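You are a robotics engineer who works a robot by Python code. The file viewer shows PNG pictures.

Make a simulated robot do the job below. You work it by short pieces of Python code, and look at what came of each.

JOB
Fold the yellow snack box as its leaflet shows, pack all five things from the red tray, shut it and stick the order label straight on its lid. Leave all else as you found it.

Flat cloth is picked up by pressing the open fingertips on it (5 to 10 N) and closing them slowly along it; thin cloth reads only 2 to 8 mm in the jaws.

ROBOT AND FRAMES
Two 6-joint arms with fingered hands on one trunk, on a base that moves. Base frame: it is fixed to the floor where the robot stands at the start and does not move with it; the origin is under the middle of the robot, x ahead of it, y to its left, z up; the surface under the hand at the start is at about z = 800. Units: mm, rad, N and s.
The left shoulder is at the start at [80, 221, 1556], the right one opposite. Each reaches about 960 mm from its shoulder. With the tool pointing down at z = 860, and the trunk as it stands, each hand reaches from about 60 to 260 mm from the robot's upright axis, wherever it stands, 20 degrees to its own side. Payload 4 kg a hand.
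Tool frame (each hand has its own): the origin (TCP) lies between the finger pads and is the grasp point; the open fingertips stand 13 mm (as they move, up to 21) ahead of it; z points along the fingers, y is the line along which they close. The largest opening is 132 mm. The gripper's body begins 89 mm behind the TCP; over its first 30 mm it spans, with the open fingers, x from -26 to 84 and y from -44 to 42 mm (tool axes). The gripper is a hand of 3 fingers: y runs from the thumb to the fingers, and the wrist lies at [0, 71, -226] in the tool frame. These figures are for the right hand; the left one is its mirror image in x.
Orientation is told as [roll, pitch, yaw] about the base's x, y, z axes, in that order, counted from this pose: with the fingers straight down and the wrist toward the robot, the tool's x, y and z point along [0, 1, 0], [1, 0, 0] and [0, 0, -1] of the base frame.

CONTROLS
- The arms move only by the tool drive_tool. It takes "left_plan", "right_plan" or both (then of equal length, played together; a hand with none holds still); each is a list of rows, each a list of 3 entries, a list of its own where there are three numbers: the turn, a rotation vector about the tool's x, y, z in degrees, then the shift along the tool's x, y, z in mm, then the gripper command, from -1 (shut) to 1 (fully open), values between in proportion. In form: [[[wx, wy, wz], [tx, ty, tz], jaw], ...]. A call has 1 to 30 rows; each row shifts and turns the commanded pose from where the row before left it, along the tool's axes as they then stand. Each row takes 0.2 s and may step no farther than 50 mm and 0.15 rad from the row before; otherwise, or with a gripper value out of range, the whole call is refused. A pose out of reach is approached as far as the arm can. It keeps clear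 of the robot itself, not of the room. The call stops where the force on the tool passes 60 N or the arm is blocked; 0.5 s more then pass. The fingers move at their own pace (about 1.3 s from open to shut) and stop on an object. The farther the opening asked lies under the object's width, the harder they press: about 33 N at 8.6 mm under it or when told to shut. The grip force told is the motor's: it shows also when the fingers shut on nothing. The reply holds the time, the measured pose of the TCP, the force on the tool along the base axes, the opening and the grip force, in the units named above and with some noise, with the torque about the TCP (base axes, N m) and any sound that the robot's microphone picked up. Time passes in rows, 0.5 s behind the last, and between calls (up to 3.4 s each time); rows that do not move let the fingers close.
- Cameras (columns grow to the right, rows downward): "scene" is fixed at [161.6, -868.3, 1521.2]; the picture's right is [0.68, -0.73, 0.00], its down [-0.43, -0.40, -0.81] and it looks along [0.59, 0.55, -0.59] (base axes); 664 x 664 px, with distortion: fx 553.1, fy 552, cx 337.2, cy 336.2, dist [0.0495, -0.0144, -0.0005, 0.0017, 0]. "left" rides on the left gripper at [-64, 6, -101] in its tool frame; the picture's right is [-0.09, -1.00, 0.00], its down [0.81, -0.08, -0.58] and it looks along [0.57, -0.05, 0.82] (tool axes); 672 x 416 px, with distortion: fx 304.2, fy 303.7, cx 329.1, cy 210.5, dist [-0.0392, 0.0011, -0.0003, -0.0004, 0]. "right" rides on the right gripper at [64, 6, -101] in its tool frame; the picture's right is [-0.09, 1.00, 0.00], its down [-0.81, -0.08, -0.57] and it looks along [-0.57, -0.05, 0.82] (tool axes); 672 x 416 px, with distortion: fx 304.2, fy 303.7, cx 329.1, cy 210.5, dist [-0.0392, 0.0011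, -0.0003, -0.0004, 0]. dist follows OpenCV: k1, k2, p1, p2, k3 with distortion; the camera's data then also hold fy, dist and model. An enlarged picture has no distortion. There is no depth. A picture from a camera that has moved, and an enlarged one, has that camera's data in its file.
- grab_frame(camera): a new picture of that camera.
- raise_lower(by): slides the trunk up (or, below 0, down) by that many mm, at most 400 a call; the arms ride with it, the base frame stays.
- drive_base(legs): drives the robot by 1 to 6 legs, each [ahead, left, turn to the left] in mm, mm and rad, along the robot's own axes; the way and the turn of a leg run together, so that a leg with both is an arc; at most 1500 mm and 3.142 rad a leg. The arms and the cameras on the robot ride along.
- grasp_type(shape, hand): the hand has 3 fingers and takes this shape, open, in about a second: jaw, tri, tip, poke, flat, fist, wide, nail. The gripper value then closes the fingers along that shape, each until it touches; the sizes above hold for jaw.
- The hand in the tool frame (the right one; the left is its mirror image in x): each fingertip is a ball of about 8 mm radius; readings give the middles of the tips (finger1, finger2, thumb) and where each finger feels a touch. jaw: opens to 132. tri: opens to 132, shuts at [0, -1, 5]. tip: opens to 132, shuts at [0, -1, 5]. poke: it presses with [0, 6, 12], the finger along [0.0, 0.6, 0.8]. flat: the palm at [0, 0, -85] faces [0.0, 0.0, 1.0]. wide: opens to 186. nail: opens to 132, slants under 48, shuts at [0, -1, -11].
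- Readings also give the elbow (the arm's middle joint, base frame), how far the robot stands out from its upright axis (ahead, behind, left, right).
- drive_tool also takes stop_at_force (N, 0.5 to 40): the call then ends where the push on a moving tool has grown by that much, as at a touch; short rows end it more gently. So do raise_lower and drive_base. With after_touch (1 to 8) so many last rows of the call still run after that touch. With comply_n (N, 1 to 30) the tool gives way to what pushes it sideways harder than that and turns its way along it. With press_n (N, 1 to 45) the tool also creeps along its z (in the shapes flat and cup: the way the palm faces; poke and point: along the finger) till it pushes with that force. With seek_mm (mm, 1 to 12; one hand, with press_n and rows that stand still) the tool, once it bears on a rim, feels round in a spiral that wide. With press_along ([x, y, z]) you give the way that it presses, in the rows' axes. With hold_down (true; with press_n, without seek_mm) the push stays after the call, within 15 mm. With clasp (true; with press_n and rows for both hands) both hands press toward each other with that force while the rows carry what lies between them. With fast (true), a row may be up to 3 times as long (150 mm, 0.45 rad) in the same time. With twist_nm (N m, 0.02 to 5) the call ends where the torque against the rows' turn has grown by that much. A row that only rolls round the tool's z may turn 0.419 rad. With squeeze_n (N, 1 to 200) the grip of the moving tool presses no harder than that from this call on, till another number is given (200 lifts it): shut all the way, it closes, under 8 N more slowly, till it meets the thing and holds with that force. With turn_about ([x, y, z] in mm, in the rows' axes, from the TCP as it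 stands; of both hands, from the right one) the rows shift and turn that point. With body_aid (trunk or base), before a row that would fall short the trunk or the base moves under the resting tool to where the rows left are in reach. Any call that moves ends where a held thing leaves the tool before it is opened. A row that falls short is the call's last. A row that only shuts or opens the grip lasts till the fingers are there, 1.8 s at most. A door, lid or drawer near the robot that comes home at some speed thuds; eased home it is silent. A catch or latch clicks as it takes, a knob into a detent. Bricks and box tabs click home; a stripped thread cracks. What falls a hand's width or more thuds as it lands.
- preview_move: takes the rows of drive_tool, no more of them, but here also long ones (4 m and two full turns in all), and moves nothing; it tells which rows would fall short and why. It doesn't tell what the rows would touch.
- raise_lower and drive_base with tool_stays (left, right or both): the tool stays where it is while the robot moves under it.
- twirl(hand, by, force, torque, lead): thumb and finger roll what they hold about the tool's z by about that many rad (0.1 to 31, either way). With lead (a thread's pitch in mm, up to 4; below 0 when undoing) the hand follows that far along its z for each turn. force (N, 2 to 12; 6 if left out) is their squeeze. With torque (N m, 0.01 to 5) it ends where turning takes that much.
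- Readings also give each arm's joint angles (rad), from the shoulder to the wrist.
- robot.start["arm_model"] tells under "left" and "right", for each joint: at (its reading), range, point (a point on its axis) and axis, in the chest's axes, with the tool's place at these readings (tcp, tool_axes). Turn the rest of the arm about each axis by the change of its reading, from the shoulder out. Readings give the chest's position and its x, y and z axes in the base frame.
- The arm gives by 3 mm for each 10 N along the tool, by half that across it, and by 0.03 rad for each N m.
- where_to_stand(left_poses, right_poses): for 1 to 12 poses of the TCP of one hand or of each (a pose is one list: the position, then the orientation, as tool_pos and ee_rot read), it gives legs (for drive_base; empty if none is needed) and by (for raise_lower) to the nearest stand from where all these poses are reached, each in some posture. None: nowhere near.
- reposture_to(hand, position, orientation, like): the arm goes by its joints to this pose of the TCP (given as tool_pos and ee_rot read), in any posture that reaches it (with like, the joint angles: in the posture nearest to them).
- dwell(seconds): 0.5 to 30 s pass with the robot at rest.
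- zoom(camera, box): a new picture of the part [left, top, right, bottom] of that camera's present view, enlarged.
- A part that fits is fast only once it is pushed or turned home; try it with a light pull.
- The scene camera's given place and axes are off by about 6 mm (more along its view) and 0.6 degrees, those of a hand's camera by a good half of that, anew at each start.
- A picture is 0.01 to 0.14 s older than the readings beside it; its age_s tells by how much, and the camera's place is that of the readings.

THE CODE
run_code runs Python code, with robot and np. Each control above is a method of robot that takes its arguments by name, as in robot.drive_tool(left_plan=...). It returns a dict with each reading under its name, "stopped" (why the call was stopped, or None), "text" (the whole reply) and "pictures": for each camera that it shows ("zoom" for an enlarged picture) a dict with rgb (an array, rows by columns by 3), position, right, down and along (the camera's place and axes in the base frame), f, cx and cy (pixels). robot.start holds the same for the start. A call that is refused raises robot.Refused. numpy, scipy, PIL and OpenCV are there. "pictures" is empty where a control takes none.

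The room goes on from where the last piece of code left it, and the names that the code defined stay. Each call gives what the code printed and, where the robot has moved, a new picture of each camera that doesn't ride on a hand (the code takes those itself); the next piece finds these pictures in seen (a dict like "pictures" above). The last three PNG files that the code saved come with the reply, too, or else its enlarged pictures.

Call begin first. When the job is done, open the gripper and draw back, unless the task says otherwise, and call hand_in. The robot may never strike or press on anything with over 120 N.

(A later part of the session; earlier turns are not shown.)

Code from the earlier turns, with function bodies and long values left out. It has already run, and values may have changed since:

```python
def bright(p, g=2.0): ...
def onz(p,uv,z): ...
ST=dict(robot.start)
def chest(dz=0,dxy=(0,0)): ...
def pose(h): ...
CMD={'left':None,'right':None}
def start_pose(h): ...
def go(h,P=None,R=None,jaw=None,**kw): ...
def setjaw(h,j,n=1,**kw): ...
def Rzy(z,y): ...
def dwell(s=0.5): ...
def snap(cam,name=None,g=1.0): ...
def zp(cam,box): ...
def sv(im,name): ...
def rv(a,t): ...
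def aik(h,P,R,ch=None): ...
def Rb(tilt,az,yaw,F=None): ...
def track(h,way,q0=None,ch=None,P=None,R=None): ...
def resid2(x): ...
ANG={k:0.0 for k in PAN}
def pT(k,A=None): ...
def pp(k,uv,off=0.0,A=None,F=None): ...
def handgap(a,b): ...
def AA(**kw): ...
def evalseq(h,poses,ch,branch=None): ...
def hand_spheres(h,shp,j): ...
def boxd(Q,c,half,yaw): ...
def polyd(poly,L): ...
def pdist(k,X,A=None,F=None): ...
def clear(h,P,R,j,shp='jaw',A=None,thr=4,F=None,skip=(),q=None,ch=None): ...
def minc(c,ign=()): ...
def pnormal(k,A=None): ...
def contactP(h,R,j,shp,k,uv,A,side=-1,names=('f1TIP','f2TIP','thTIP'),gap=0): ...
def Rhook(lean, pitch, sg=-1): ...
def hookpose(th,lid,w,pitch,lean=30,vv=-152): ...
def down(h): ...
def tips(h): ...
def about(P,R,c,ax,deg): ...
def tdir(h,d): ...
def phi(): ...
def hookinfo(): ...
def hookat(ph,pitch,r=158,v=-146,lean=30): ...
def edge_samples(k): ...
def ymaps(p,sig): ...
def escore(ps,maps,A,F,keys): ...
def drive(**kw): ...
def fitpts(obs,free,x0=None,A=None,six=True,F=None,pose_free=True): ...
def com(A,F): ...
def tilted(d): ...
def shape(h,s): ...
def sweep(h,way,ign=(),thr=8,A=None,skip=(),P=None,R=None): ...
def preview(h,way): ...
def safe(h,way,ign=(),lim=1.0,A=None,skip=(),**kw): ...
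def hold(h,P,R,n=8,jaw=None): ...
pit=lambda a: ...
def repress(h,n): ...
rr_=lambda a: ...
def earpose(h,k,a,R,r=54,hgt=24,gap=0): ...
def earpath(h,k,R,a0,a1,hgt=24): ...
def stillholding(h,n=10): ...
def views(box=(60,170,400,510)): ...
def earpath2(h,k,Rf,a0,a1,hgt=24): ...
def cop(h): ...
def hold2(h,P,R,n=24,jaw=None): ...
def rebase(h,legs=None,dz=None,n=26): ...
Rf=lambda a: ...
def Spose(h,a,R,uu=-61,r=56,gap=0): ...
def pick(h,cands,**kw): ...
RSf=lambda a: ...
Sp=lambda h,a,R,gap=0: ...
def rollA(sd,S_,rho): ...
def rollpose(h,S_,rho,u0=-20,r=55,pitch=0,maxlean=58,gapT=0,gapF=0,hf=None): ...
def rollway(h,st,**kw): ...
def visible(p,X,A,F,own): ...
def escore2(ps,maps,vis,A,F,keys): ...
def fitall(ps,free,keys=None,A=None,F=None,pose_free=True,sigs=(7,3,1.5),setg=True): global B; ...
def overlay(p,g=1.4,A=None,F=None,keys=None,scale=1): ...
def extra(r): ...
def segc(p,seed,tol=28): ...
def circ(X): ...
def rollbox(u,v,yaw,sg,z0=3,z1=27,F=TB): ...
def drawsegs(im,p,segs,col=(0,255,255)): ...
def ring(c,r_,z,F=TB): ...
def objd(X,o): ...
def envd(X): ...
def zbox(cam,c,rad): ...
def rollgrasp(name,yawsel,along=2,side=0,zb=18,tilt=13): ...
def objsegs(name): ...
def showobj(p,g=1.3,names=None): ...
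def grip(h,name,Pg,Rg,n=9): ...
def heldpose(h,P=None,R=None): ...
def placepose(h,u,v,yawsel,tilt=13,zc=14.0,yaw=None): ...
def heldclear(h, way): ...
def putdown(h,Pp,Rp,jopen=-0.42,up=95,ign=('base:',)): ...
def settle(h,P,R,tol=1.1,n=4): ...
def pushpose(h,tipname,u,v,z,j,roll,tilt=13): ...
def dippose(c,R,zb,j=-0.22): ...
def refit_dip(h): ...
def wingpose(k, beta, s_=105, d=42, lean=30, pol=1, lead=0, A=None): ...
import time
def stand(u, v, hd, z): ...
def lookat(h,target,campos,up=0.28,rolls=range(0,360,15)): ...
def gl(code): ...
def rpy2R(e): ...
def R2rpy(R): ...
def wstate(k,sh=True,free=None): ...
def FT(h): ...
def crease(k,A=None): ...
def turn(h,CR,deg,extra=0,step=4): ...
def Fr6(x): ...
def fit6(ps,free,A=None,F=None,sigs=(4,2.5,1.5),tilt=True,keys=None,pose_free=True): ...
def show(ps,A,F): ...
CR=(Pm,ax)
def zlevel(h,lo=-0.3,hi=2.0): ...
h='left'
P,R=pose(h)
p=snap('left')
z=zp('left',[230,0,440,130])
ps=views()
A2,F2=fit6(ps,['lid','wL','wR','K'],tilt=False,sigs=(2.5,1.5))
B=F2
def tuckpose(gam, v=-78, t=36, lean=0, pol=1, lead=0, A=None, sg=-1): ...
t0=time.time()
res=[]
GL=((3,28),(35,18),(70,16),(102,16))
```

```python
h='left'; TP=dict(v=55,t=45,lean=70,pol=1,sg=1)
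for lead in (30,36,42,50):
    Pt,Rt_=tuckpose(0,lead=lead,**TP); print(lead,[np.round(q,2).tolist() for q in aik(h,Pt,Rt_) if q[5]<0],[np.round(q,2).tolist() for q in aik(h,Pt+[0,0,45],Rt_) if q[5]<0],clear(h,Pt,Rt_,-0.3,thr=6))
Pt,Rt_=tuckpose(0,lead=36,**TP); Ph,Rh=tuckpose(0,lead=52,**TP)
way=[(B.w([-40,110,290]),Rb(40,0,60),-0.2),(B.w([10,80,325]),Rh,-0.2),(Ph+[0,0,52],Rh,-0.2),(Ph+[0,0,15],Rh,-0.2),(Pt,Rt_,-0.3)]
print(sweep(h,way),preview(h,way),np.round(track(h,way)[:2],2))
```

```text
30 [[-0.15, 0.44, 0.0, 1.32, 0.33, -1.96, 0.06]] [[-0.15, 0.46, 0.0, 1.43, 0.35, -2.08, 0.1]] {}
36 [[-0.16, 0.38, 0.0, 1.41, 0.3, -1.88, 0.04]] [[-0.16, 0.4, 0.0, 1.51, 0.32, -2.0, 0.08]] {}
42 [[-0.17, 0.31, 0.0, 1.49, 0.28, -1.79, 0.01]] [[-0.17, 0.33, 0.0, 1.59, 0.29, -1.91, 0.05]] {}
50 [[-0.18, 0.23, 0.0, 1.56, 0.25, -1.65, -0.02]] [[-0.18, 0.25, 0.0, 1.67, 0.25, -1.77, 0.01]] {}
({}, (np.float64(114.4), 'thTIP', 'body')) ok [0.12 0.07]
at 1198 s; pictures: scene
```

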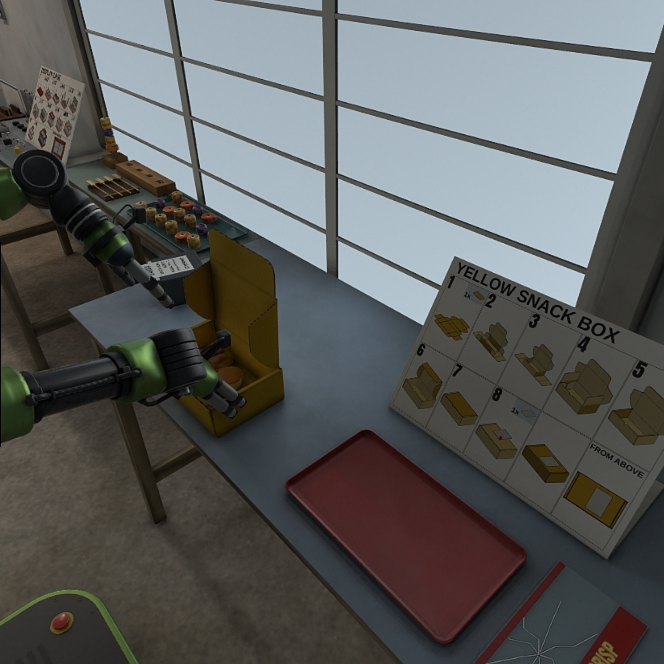

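```python
h='left'; safe(h,way,step=30); settle(h,Pt,Rt_)
ps=views((60,120,400,460)); A2,F2=fit6(ps,['lid','tuck'],tilt=False,sigs=(2.5,1.5)); show(ps,A2,F2)
```

```text
L [ 685.8  -79.  1067.6] [-19.5 -33.5  -4.4] F [ 0.  -0.1  0.2] w 45.6 g 0.1 q [-0.16  0.35  0.    1.47  0.3  -1.89  0.04]
settled [-1.  -0.1  0.1]
fit6 [ 599.4 -129.9   -4.7    0.     0.     0. ] {'lid': -0.7, 'tuck': -2.4} score 167
at 1207 s; pictures: scene, a.png, b.png, c.png
```

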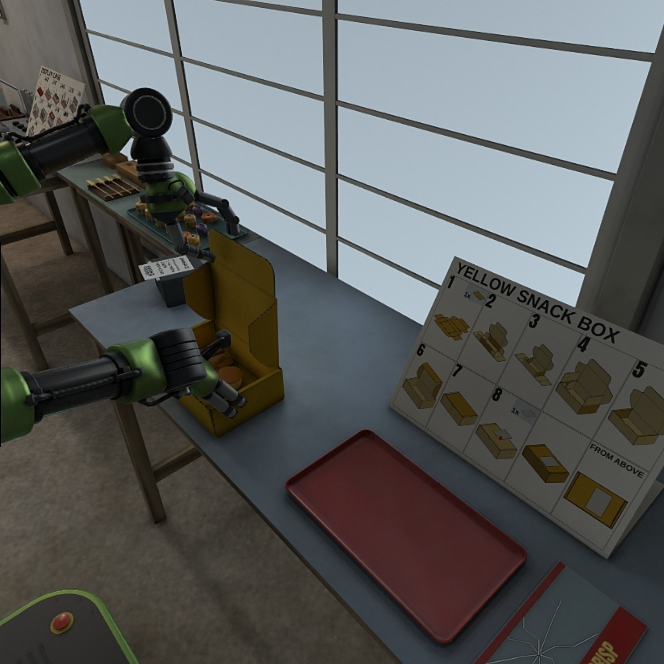

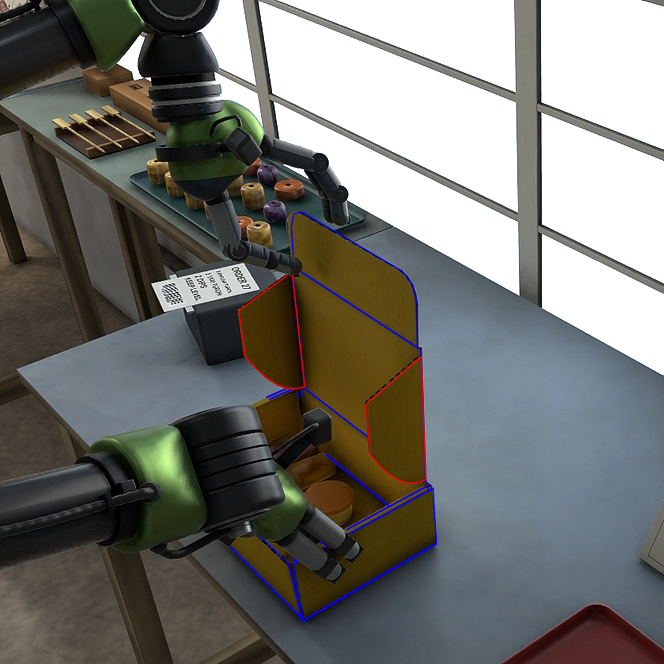

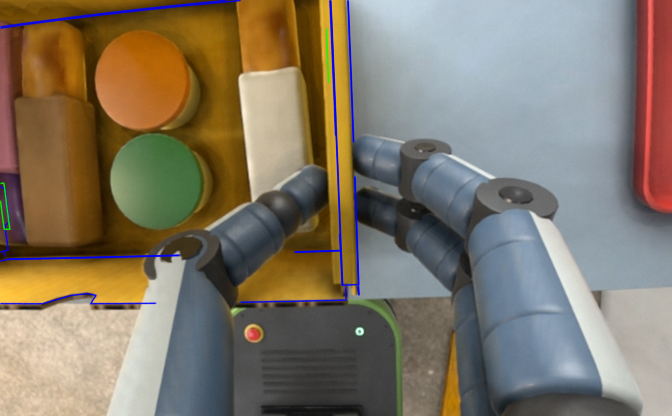

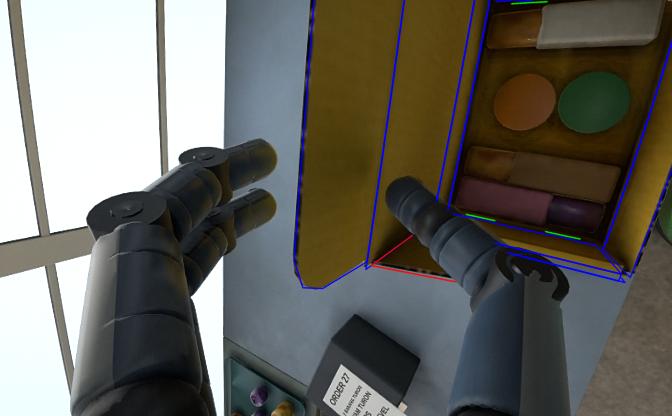

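```python
h='left'; TP['t']=43
for g,j in ((0,-0.55),(4,-0.72),(9,-0.84),(14,-0.92),(17,-1)):
    P_,R_=tuckpose(g,lead=36-g,**TP); go(h,P_,R_,j,quiet=True,keep=True,tail=1,squeeze_n=200); print(g,j,FT(h))
print(np.round(ST['left_fingertips'],1).tolist(),FT('right')[:2])
ps=views((60,120,400,460)); A2,F2=fit6(ps,['lid','tuck'],A=AA(tuck=22,lid=-2),tilt=False); show(ps,A2,F2)
```

```text
0 -0.55 (array([0.2, 0.1, 0.3]), array([-0.02, -0.02,  0.  ]), 28.9, '')
4 -0.72 (array([ 0.2, -0.1, -0.2]), array([-0.02, -0.03,  0.05]), 18.1, '')
9 -0.84 (array([ 0.1, -0.5,  0.7]), array([-0.02, -0.  ,  0.02]), 10.0, 'left_touch: [[-13.0, 4.6, 0.9], -, [2.5, -5.4, 7.8]]')
14 -0.92 (array([-0.1,  0.6,  0.3]), array([-0.05,  0.07,  0.03]), 6.3, 'left_touch: [[-13.3, 6.0, 1.8], [10.6, 1.7, 1.1], [0.6, -3.2, 5.2]]')
17 -1 (array([-0.5, -0. ,  0.2]), array([0.01, 0.11, 0.06]), 5.5, 'left_touch: [[-12.3, 3.8, 2.0], [11.2, 1.0, 0.5], [1.3, -3.0, 4.0]]')
[[-12.6, 8.1, 4.2], [12.4, 4.4, 3.4], [-0.2, -6.2, 1.8]] (array([ 0.1,  0. , -0. ]), array([-0.02,  0.02, -0.03]))
fit6 [ 600.1 -129.8   -4.9    0.     0.     0. ] {'lid': 2.6, 'tuck': 2.6} score 176
at 1216 s; pictures: scene, a.png, b.png, c.png
```

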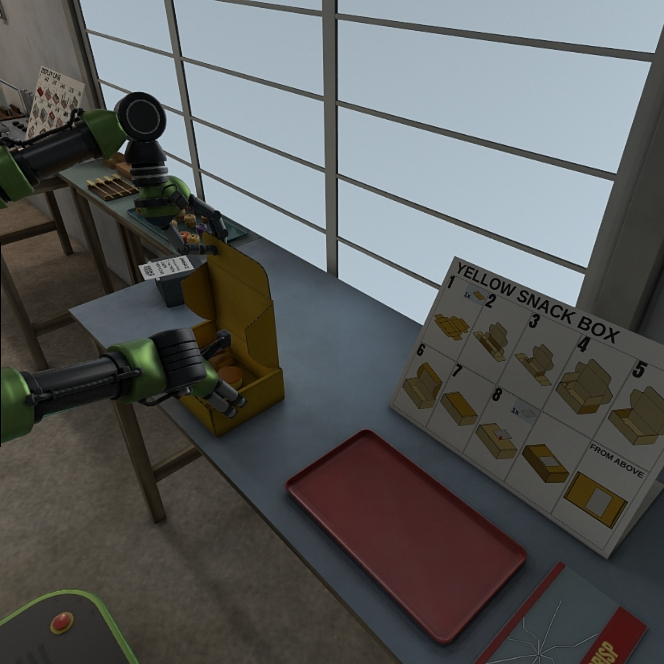

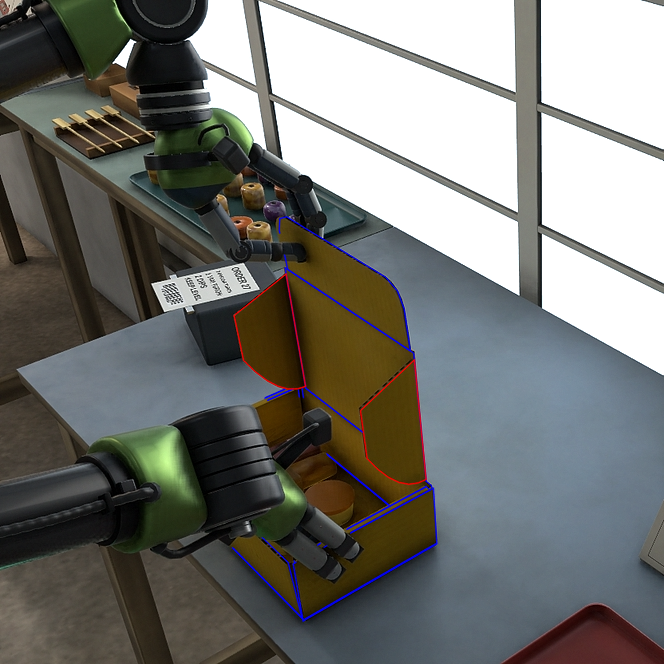

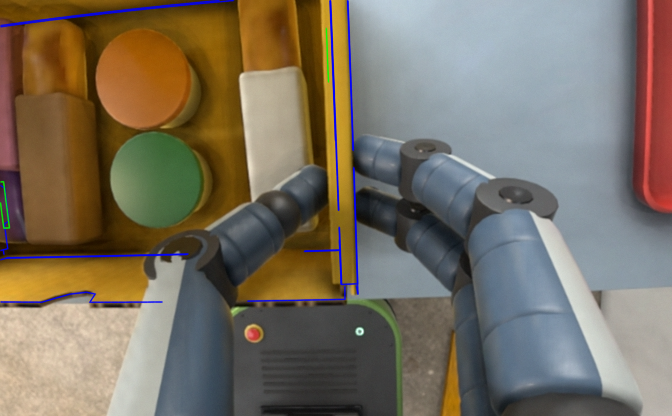

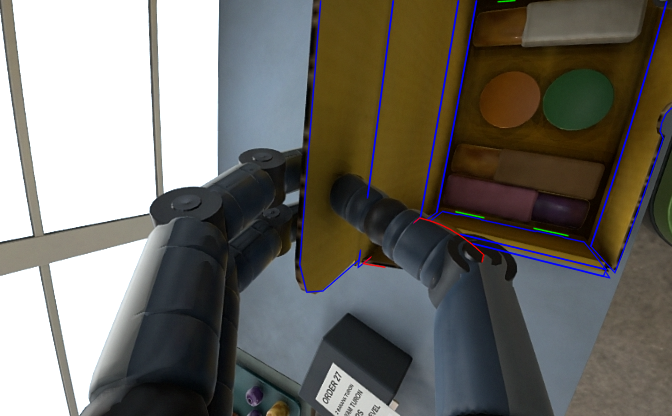

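```python
h='left'; B=F2; ANG.update(lid=A2['lid'],tuck=A2['tuck'])
def tcrease(A=None):
    a,b=pp('lid',[(291,100),(291,-100)],0,A); return a,(b-a)/np.linalg.norm(b-a)
CR=tcrease(); print(CR)
turn(h,CR,12); zlevel(h); turn(h,CR,13); zlevel(h)
ps=views((60,120,400,460)); A2,F2=fit6(ps,['lid','tuck'],A=AA(tuck=20,lid=5),tilt=False,sigs=(7,4,2.5,1.5)); show(ps,A2,F2)
```

```text
(array([ 683.85,  -36.59, 1017.2 ]), array([-0.09, -1.  ,  0.  ]))
12 (array([-0.9, -1.8,  1. ]), array([-0.04,  0.21,  0.02]), 5.4) [ 8.1  4.8 -6.2]
13 (array([-1.6, -1.5,  1.8]), array([-0.03,  0.27,  0.03]), 5.3) [ 8.1  5.3 -6.2]
fit6 [ 597.4 -138.6   -5.3    0.     0.     0. ] {'lid': 4.2, 'tuck': 21.8} score 138
at 1221 s; pictures: scene, a.png, b.png, c.png
```

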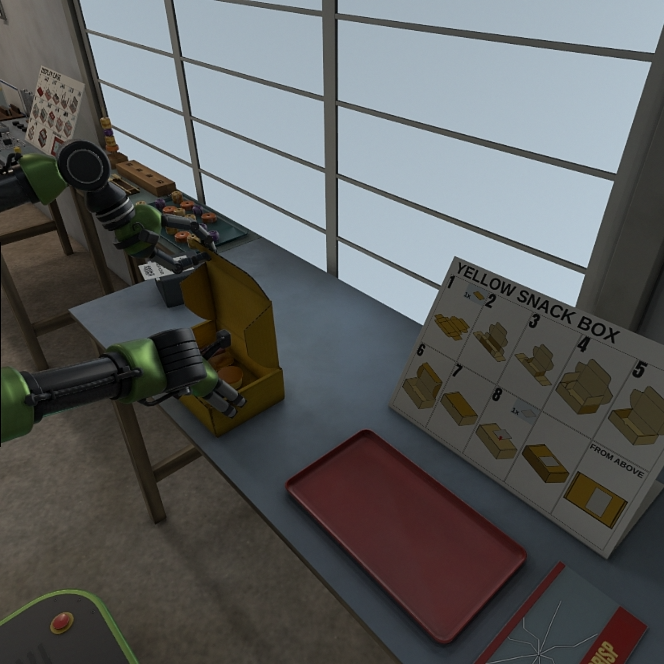

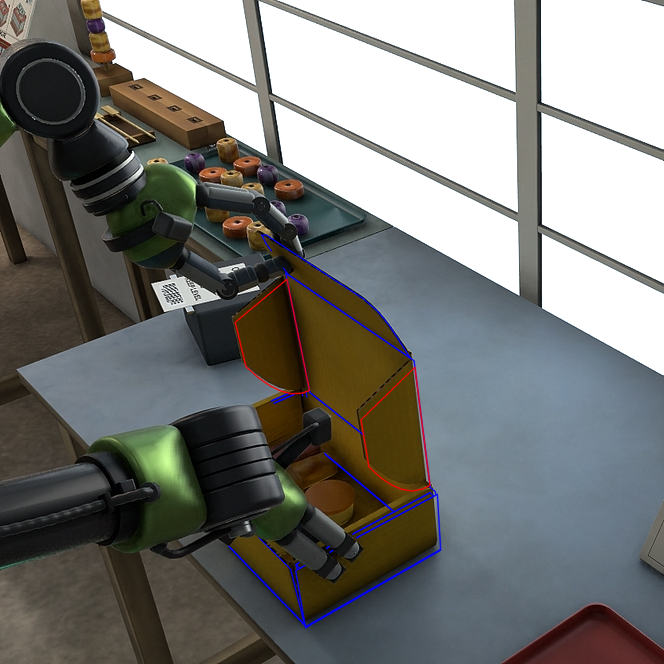

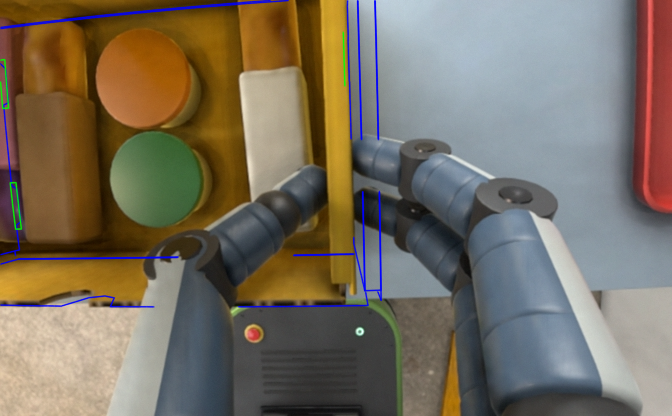

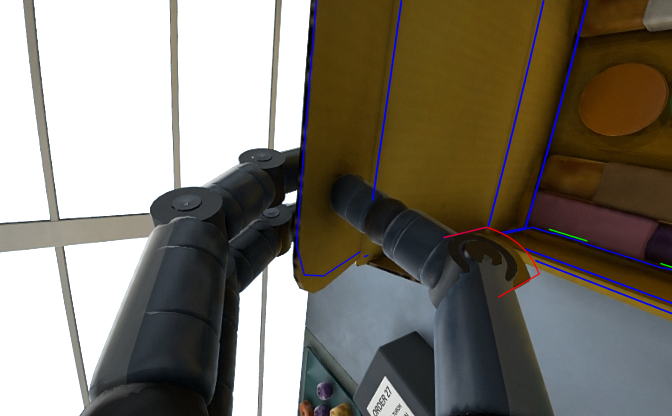

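```python
h='left'
def tstate(g,l,sh=True):
    ps=views((60,120,400,460)); A2,_=fit6(ps,['lid','tuck','K'],A=AA(tuck=g,lid=l),tilt=False,pose_free=False,sigs=(5,2.5,1.5))
    if sh: show(ps,A2,B)
    return A2
for a in (14,13,13): turn(h,CR,a); zlevel(h)
A2=tstate(58,5); print(FT('right')[:2])
```

```text
14 (array([-1.7, -2. ,  2.5]), array([-0.07,  0.24,  0.04]), 5.2) [ 8.1  5.1 -6.2]
13 (array([-1.4, -0.3,  1.2]), array([0.01, 0.23, 0.01]), 4.6) [ 8.4  5.1 -8.1]
13 (array([-1. , -0.2,  1.2]), array([-0.03,  0.19,  0.01]), 4.8) [ 8.4  5.1 -8.1]
fit6 [ 600.1 -129.8   -4.9    0.     0.     0. ] {'lid': 4.0, 'tuck': 65.9, 'K': 87.3} score 112
(array([0.4, 0.7, 0. ]), array([-0.01, -0.03, -0.03]))
at 1232 s; pictures: scene, a.png, b.png, c.png
```

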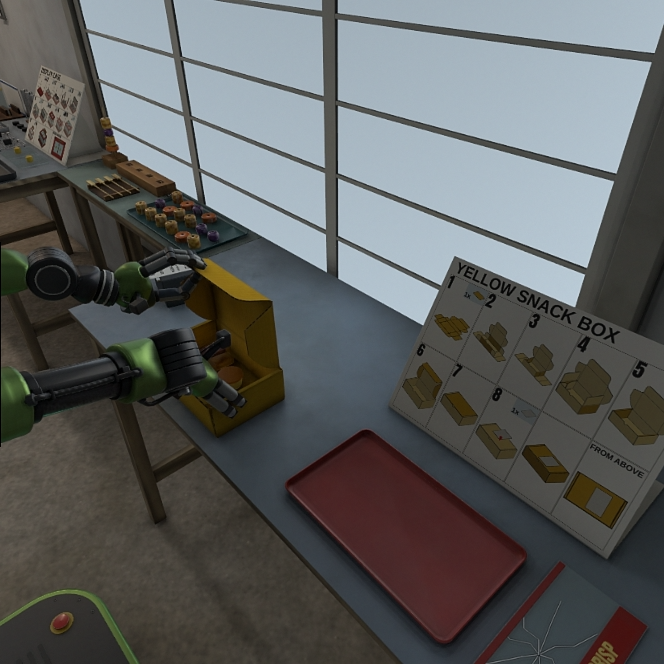

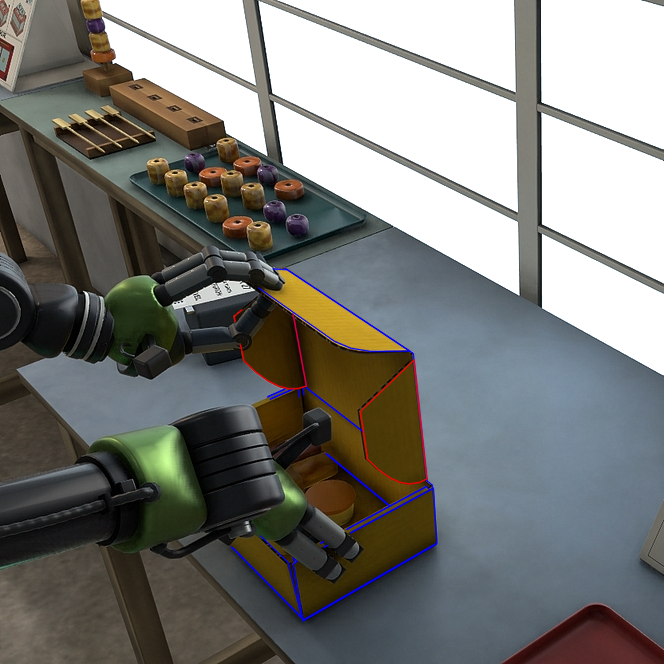

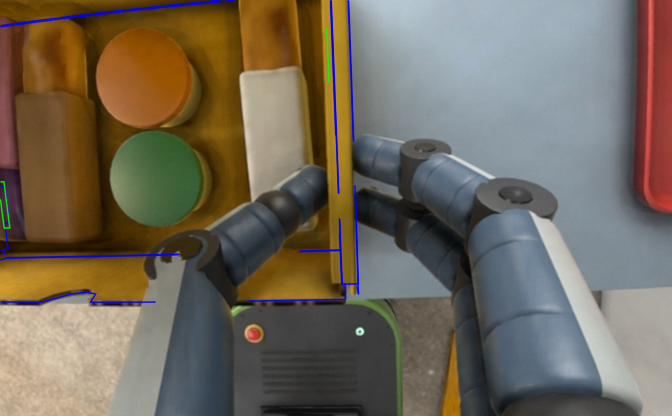

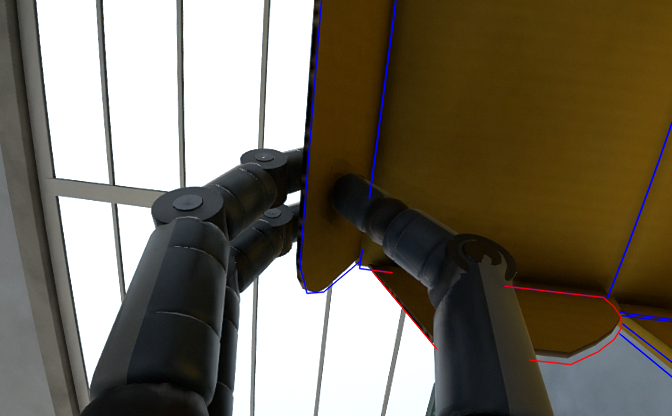

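```python
h='left'; ANG.update(A2); P,R=start_pose(h)
for a in (10,20,31):
    Q=rv(CR[1],np.radians(a)); Pe,Re=CR[0]+Q@(P-CR[0]),Q@R
    q=[q for q in aik(h,Pe,Re) if np.abs(q-np.array(ST['left_joint angles'])).max()<2.5]
    print(a,np.round(q,2).tolist(),{k:v for k,v in clear(h,Pe,Re,-0.93,A=AA(tuck=66+a),thr=15,q=q[0]).items() if not k.startswith('tuck')},handgap((Pe,Re,-0.95),(*pose('right'),-0.9)))
print(ST['left_joint angles'],preview(h,[(CR[0]+rv(CR[1],np.radians(a))@(P-CR[0]),rv(CR[1],np.radians(a))@R) for a in (10,20,31)]))
```

```text
10 [[-0.27, -0.09, 0.0, 1.23, -0.67, 0.04, 0.56], [-0.27, -0.09, 0.0, 1.23, 2.47, -0.04, -2.58]] {} (np.float64(81.9), 'cam', 'body')
20 [[-0.27, 0.01, 0.0, 0.96, -0.03, 0.37, -0.13]] {} (np.float64(79.4), 'cam', 'body')
Traceback (most recent call last):
  File "code196", line 5, in <module>
    print(a,np.round(q,2).tolist(),{k:v for k,v in clear(h,Pe,Re,-0.93,A=AA(tuck=66+a),thr=15,q=q[0]).items() if not k.startswith('tuck')},handgap((Pe,Re,-0.95),(*pose('right'),-0.9)))
                                                                                                ~^^^
IndexError: list index out of range
at 1232 s; pictures: none, as the robot has not moved
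```

```python
h='left'; P,R=start_pose(h); print(ST['left_joint angles'])
for a in (0,4,7,9,11,14,20,26,31):
    Q=rv(CR[1],np.radians(a)); Pe,Re=CR[0]+Q@(P-CR[0]),Q@R
    print(a,np.round(aik(h,Pe,Re),2).tolist(),np.round(aik(h,Pe,Re,chest(-100)),2).tolist()[:1])
print(preview(h,[(CR[0]+rv(CR[1],np.radians(a))@(P-CR[0]),rv(CR[1],np.radians(a))@R) for a in np.linspace(2,31,15)]))
Q=rv(CR[1],np.radians(31)); Pe,Re=CR[0]+Q@(P-CR[0]),Q@R
print({k:v for k,v in clear(h,Pe,Re,-0.93,A=AA(tuck=97),thr=15,q=aik(h,Pe,Re)[0]).items() if not k.startswith('tuck')})
```

```text
[-0.271, -0.147, 0.0, 1.445, 0.154, -0.297, -0.218]
0 [[-0.27, -0.14, 0.0, 1.43, -2.98, 0.29, 2.91], [-0.27, -0.14, 0.0, 1.43, 0.17, -0.29, -0.23]] [[-0.27, -0.2, 0.0, 1.79, -3.06, 0.59, 2.99]]
4 [[-0.27, -0.12, 0.0, 1.36, -2.92, 0.17, 2.84], [-0.27, -0.12, 0.0, 1.36, 0.22, -0.17, -0.3]] [[-0.27, -0.2, 0.0, 1.74, -3.06, 0.47, 2.98]]
7 [[-0.27, -0.11, 0.0, 1.3, -2.75, 0.08, 2.65], [-0.27, -0.11, 0.0, 1.3, 0.39, -0.08, -0.49]] [[-0.27, -0.2, 0.0, 1.7, -3.06, 0.37, 2.97]]
9 [[-0.27, -0.1, 0.0, 1.26, -1.76, 0.03, 1.65], [-0.27, -0.1, 0.0, 1.26, 1.38, -0.03, -1.49]] [[-0.27, -0.2, 0.0, 1.66, -3.06, 0.31, 2.96]]
11 [[-0.27, -0.08, 0.0, 1.21, -0.32, 0.06, 0.21], [-0.27, -0.08, 0.0, 1.21, 2.82, -0.06, -2.93]] [[-0.27, -0.19, 0.0, 1.63, -3.06, 0.25, 2.94]]
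14 [[-0.27, -0.06, 0.0, 1.14, -0.1, 0.16, -0.03], [-0.27, -0.06, 0.0, 1.14, 3.04, -0.16, 3.11]] [[-0.27, -0.18, 0.0, 1.58, -3.04, 0.16, 2.91]]
20 [[-0.27, 0.01, 0.0, 0.96, -0.03, 0.37, -0.13], [-0.27, 0.01, 0.0, 0.96, 3.11, -0.37, 3.01]] [[-0.27, -0.15, 0.0, 1.47, -0.39, 0.03, 0.23]]
26 [[-0.26, 0.12, 0.0, 0.71, -0.02, 0.61, -0.17], [-0.26, 0.12, 0.0, 0.71, 3.12, -0.61, 2.97]] [[-0.26, -0.11, 0.0, 1.33, -0.05, 0.21, -0.14]]
31 [] [[-0.26, -0.06, 0.0, 1.21, -0.04, 0.37, -0.17]]
ok
Traceback (most recent call last):
  File "code197", line 7, in <module>
    print({k:v for k,v in clear(h,Pe,Re,-0.93,A=AA(tuck=97),thr=15,q=aik(h,Pe,Re)[0]).items() if not k.startswith('tuck')})
                                                                     ~~~~~~~~~~~~^^^
IndexError: list index out of range
at 1232 s; pictures: scene
```

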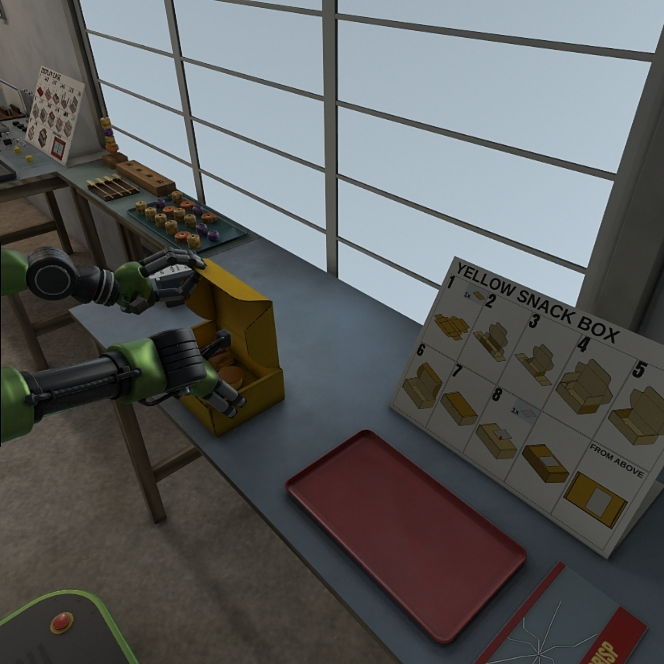

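```python
h='left'; turn(h,CR,-14); turn(h,CR,-13)
setjaw(h,-0.45,n=3); dwell(0.6); print(FT(h)); CMD[h]=None
A2=tstate(40,0,sh=False); ANG.update(A2)
Pt,Rt_=tuckpose(A2['tuck'],lead=2,**TP); print(np.round(track(h,[(Pt,Rt_)])[:2],2))
safe(h,[(Pt,Rt_,-0.45)],step=10,astep=0.08); settle(h,Pt,Rt_)
A2=tstate(A2['tuck'],A2['lid']); print(np.round(ST['left_joint angles'],2))
```

```text
-14 (array([-0.4, -0.5,  0.1]), array([0.01, 0.16, 0.01]), 3.9) [ 7.1  3.6 -8.1]
-13 (array([-0.5,  0. ,  0.2]), array([0.  , 0.09, 0.  ]), 3.2) [ 6.5  3.6 -8.9]
(array([-0.1,  0.2, -0.1]), array([-0.  ,  0.01,  0.  ]), 36.2, '')
fit6 [ 600.1 -129.8   -4.9    0.     0.     0. ] {'lid': 0.7, 'tuck': 44.3, 'K': 88.4} score 139
[0.33 0.09]
  L [ 654.   -77.5 1052.5] [-20.3 -45.4  -4.9] F [-1.   0.  -0.3] w 36.3 g 0.2 q [-0.18  0.14  0.    1.66  0.26 -1.68 -0.02]
settled [-1.  -0.1 -1.3]
fit6 [ 600.1 -129.8   -4.9    0.     0.     0. ] {'lid': 0.6, 'tuck': 44.2, 'K': 88.4} score 143
[-0.19  0.14  0.    1.66  0.25 -1.69 -0.  ]
at 1242 s; pictures: scene, a.png, b.png, c.png
```

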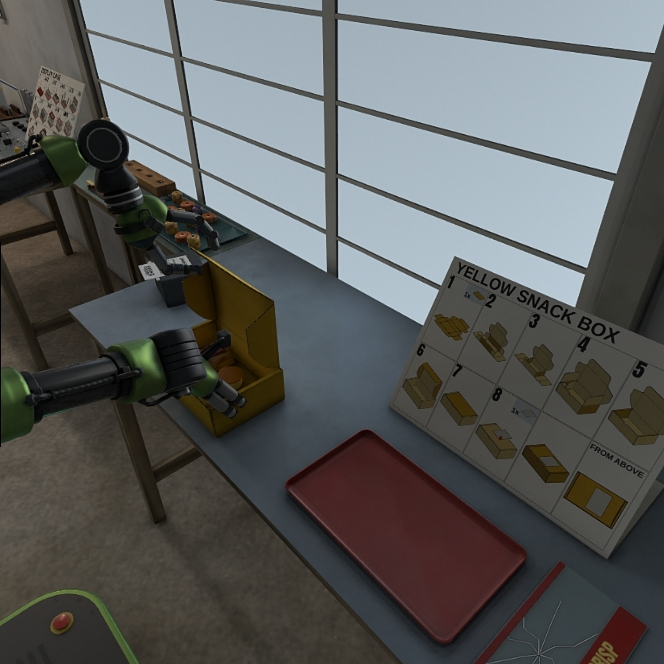

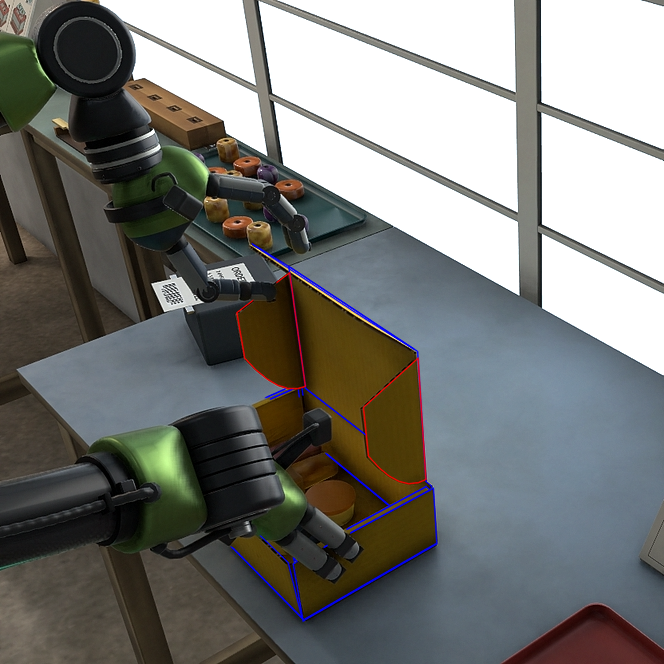

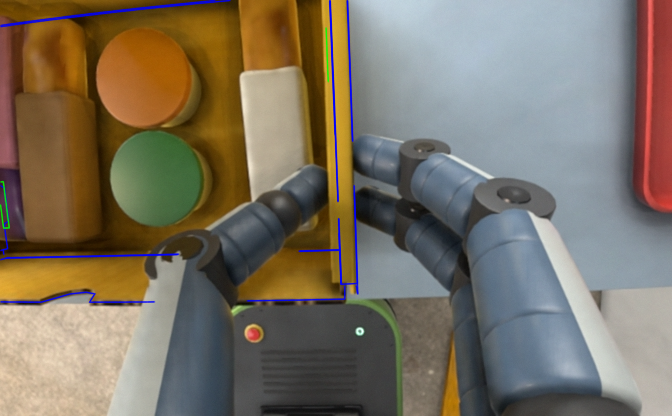

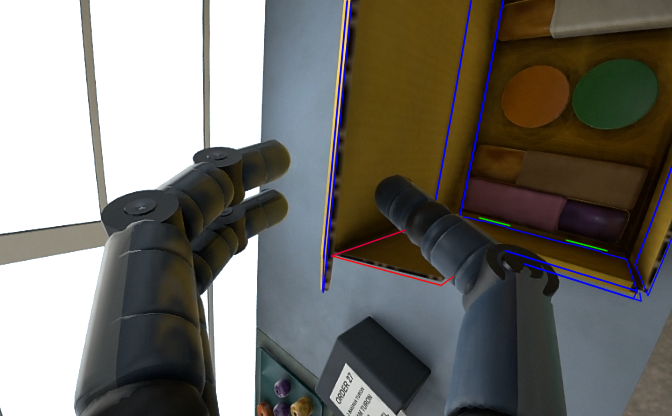

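```python
h='left'; ANG.update(A2); CR=tcrease()
for j in (-0.75,-0.9,-1): setjaw(h,j,n=2,squeeze_n=200)
dwell(0.5); print(FT(h),np.round(ST['left_fingertips'],1).tolist())
for a in (15,15,15): turn(h,CR,a); zlevel(h)
A2=tstate(84,2); print(np.round(ST['left_joint angles'],2))
```

```text
(array([ 0.4, -0.6,  0.2]), array([ 0.  , -0.02,  0.04]), 0.4, 'left_touch: [[-11.7, 2.1, 4.7], [10.9, 1.8, 4.1], [-0.6, -0.7, 2.0]]') [[-12.8, 7.2, 4.7], [11.8, 6.7, 4.7], [-0.3, -7.2, 2.0]]
15 (array([-0.3, -0.2,  3. ]), array([-0.04,  0.01,  0.09]), 0.4) [ 7.2  6.7 -5.5]
15 (array([-0.8, -1.3,  4.7]), array([-0.03, -0.05,  0.02]), 0.7) [ 7.2  6.8 -5.5]
15 (array([-0.6, -0.7,  2.8]), array([-0.07,  0.01, -0.01]), 1.0) [ 7.2  6.4 -5.5]
fit6 [ 600.1 -129.8   -4.9    0.     0.     0. ] {'lid': 5.7, 'tuck': 78.4, 'K': 85.9} score 117
[-0.27 -0.15  0.    1.52  0.13 -0.5  -0.17]
at 1261 s; pictures: scene, a.png, b.png, c.png
```

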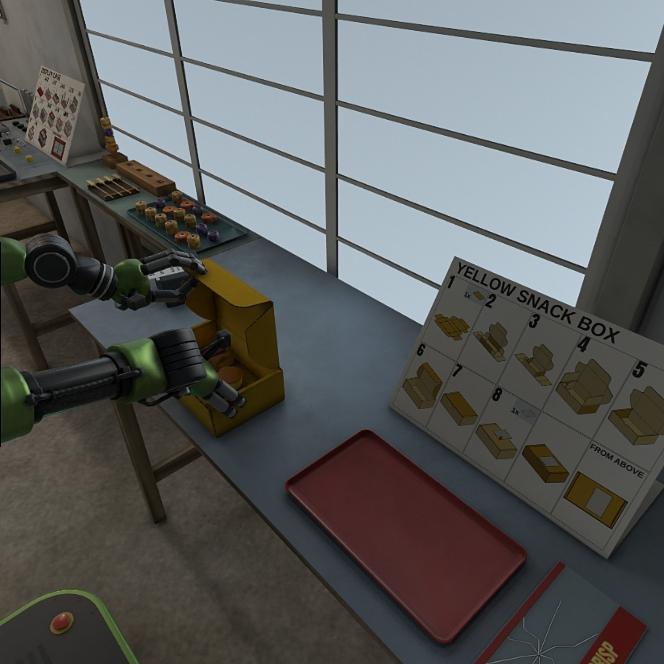

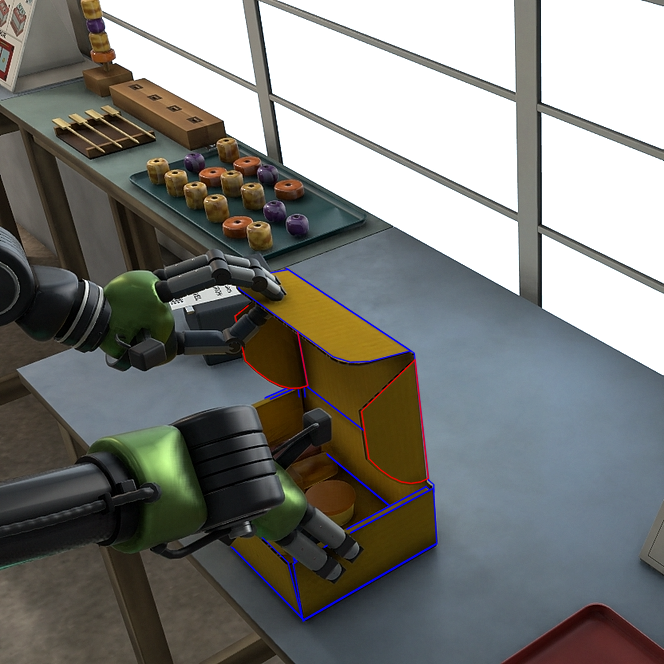

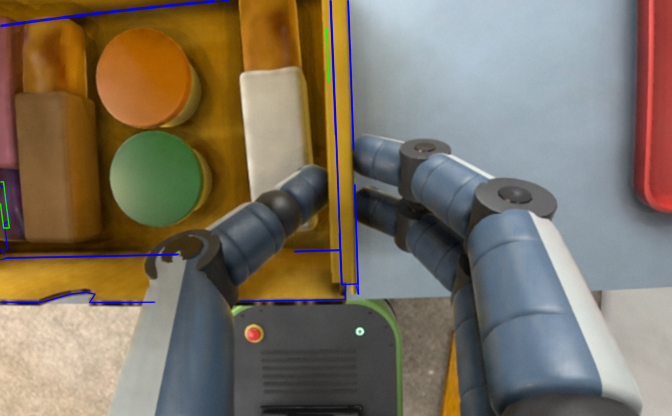

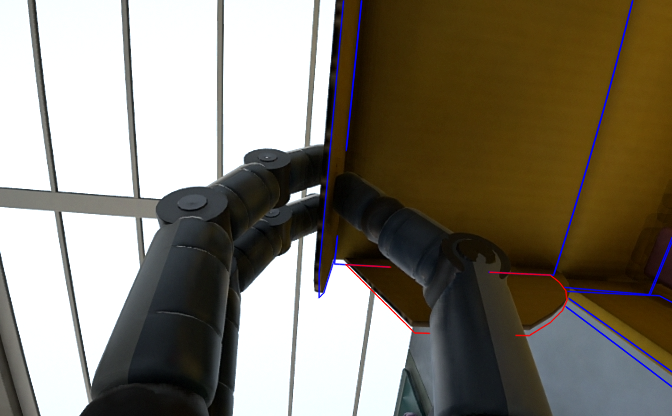

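```python
h='left'; ANG.update(A2); CR=tcrease()
turn(h,CR,7); turn(h,CR,6)
A2=tstate(90,4); print(np.round(ST['left_joint angles'],2))
```

```text
7 (array([-1. , -1.3,  2.6]), array([-0.11,  0.05, -0.01]), 0.1) [ 7.2  6.4 -7.8]
6 (array([-1.1, -0.5,  2.6]), array([-0.09,  0.05, -0.07]), 0.1) [ 7.2  6.4 -7.8]
fit6 [ 600.1 -129.8   -4.9    0.     0.     0. ] {'lid': 2.4, 'tuck': 91.5, 'K': 88.2} score 112
[-0.28 -0.11  0.    1.28  0.28 -0.08 -0.37]
at 1265 s; pictures: scene, a.png, b.png, c.png
```

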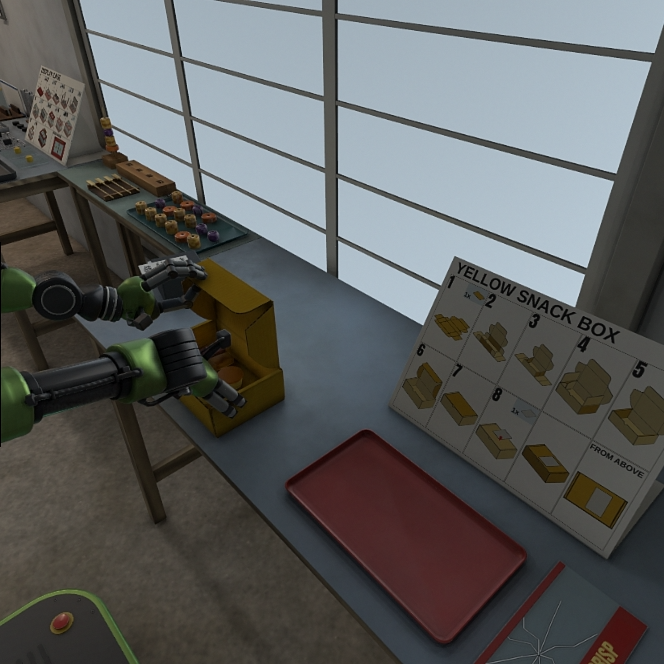

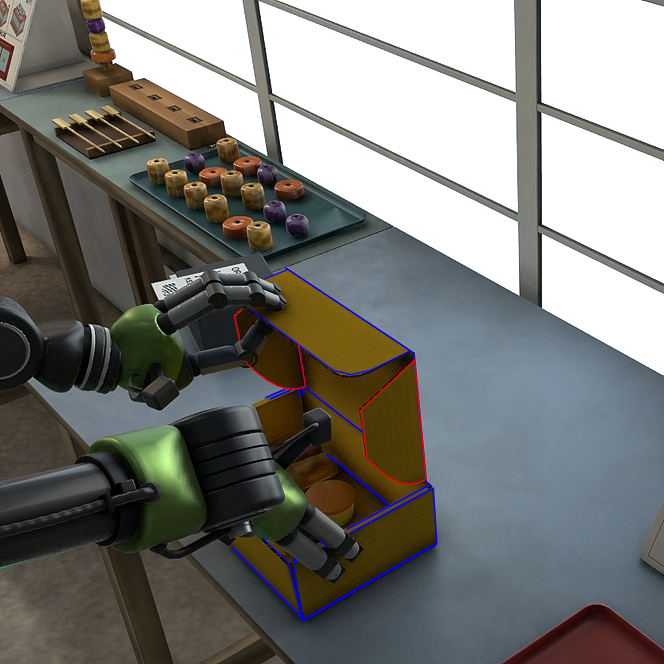

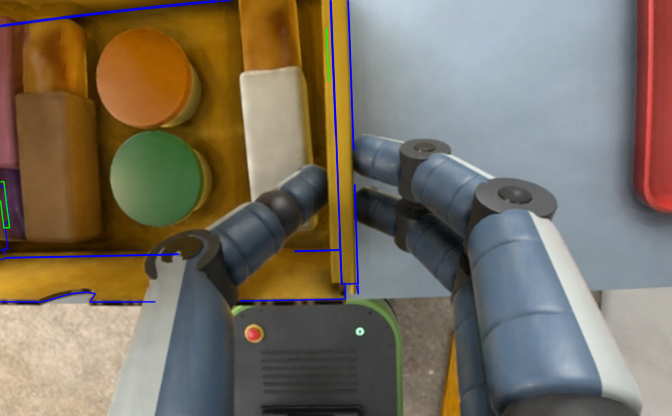

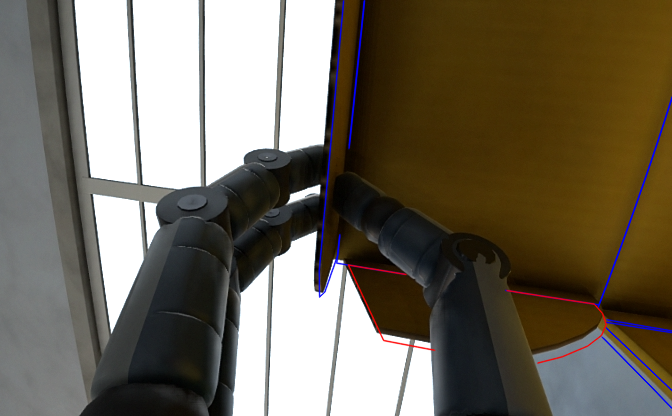

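```python
h='left'; turn(h,CR,-13); turn(h,CR,-13)
setjaw(h,-0.45,n=3); dwell(0.6); print(FT(h)); CMD[h]=None
P,R=pose(h); go(h,P-R[:,2]*55,R,step=15)
A2=tstate(65,1); ANG.update(A2)
```

```text
-13 (array([-0.2,  0.5,  0.3]), array([-0.08,  0.08,  0.  ]), 0.1) [ 7.2  6.4 -7.8]
-13 (array([-0. ,  0.2, -0.1]), array([-0.  ,  0.01, -0.01]), 0.1) [ 7.2  6.4 -7.8]
(array([ 0.3, -0.2,  0.1]), array([ 0.02,  0.02, -0.03]), 36.5, '')
  L [ 590.8  -52.6 1044.2] [-20.4 -77.1  -4.2] F [-0.4 -0.1  0. ] w 36.5 g 0.0 q [-0.22 -0.27  0.    1.82  0.17 -0.9  -0.15]
fit6 [ 600.1 -129.8   -4.9    0.     0.     0. ] {'lid': 2.8, 'tuck': 64.7, 'K': 87.5} score 139
at 1274 s; pictures: scene, a.png, b.png, c.png
```

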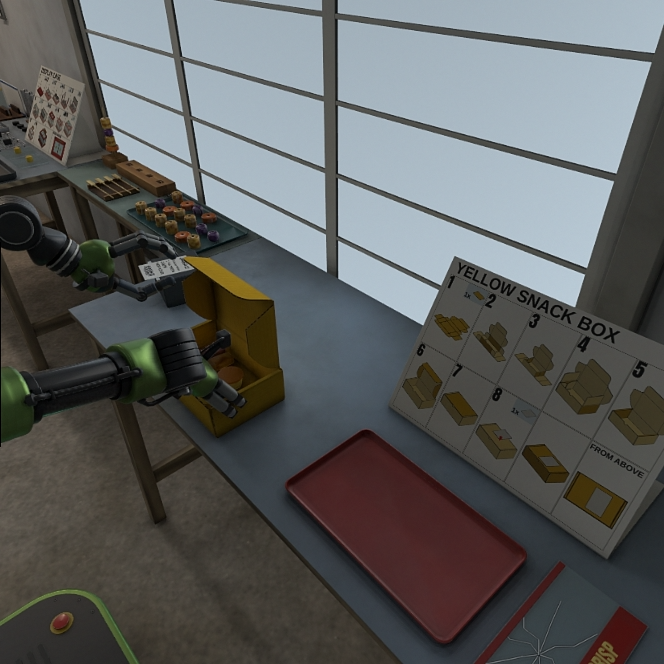

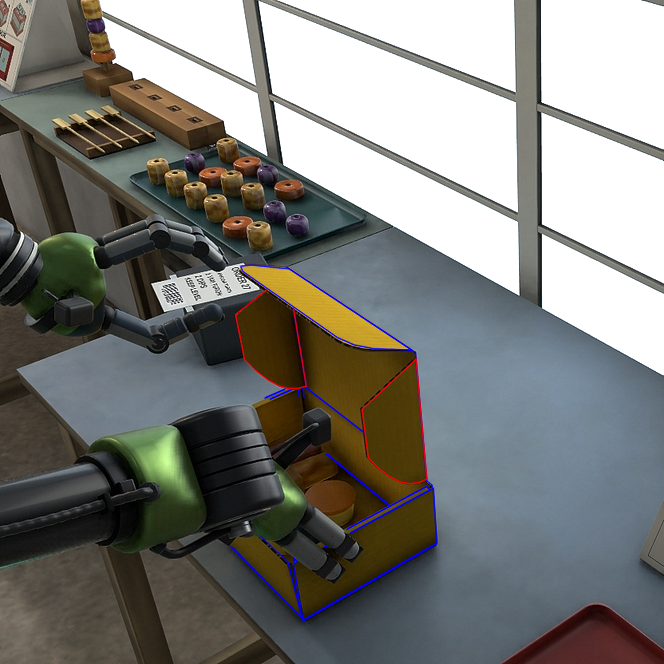

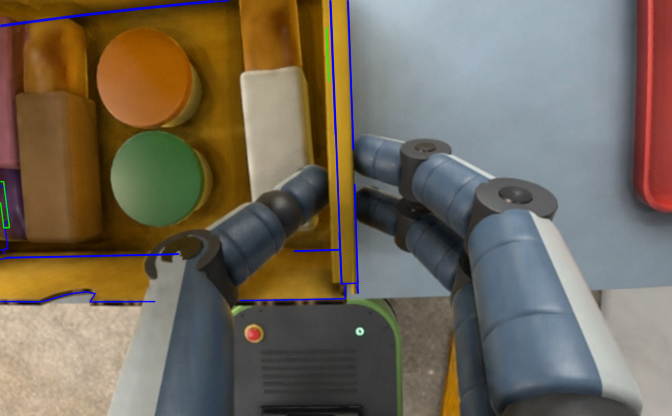

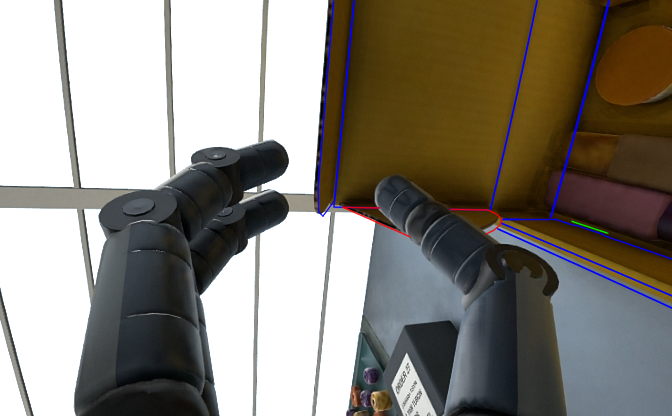

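```python
h='right'; setjaw(h,-0.5,n=3,squeeze_n=200); dwell(0.5); P,R=pose(h); go(h,P-R[:,2]*50,R,step=15,quiet=True)
safe(h,[(B.w([-150,-100,130]),Rb(35,0,-90),-0.95)]); dwell(0.5)
ps=views((60,120,400,460)); A2,F2=fit6(ps,['lid','tuck','K'],tilt=False,sigs=(2.5,1.5)); B=F2; ANG.update(A2)
def lidpush(phi,s_,v=48,yaw=95,tilt=0,gap=0,K=None,j=-0.95):
    A=AA(lid=phi+90-(K or ANG['K']),K=K or ANG['K']); R=Rb(tilt,0,yaw); P,nm=contactP('left',R,j,'jaw','lid',(146.5+s_,v),A,gap=gap); return P,R,A,nm
for yaw,tilt in ((90,0),(105,0),(120,0),(105,8)):
    seq=[lidpush(ph,s_,yaw=yaw,tilt=tilt) for ph,s_ in ((0,133),(25,123),(50,113),(70,113),(90,113))]
    P,R=seq[0][:2]; pre=(P+B.R@np.array([15,0,45]),R)
    print(yaw,tilt,np.round(evalseq('left',[pre]+[s_[:2] for s_ in seq],None,'A')[:2],2),np.round(evalseq('left',[s_[:2] for s_ in seq],None,'A')[:2],2),[s_[3] for s_ in seq],[minc(clear('left',s_[0],s_[1],-0.95,A=s_[2],thr=8),('TIP',)) for s_ in seq])
```

```text
R [ 442.1 -218.3  931. ] [ 34.7   0.5 -94.9] F [ 0.8 -0.3  0.2] w 5.8 g 0.0 q [-0.27 -0.43  0.    1.8   0.8  -0.78  1.21]
fit6 [ 602.4 -128.2   -5.2    0.     0.     0. ] {'lid': 2.1, 'tuck': 64.1, 'K': 88.6} score 195
90 0 [0.53 0.1 ] [0.56 0.1 ] ['f2TIP', 'f2TIP', 'f2TIP', 'f2TIP', 'f2TIP'] [(0.0, 'lid:f2d'), (0.8, 'lid:f2d'), (1.5, 'lid:f2d'), (1.9, 'lid:f2d'), (2.0, 'lid:f1d')]
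105 0 [0.65 0.09] [0.7  0.09] ['f2TIP', 'f2TIP', 'f2TIP', 'f2TIP', 'f2TIP'] [(-4.4, 'lid:f2d'), (0.2, 'lid:f2d'), (1.1, 'lid:f2d'), (1.6, 'lid:f2d'), (2.0, 'lid:f1d')]
120 0 [0.77 0.08] [0.8  0.08] ['f2TIP', 'f2TIP', 'f2TIP', 'f2TIP', 'f2TIP'] [(-7.5, 'lid:f2d'), (-2.6, 'lid:f2d'), (0.6, 'lid:f2d'), (1.4, 'lid:f2d'), (2.0, 'lid:f1d')]
105 8 [0.72 0.07] [0.79 0.07] ['f2TIP', 'f2TIP', 'f2TIP', 'f2TIP', 'f2TIP'] [(-6.0, 'lid:f2d'), (-0.7, 'lid:f2m'), (0.8, 'lid:f2d'), (1.4, 'lid:f2d'), (1.9, 'lid:f2d')]
at 1279 s; pictures: scene, 1912_zoom.png
```

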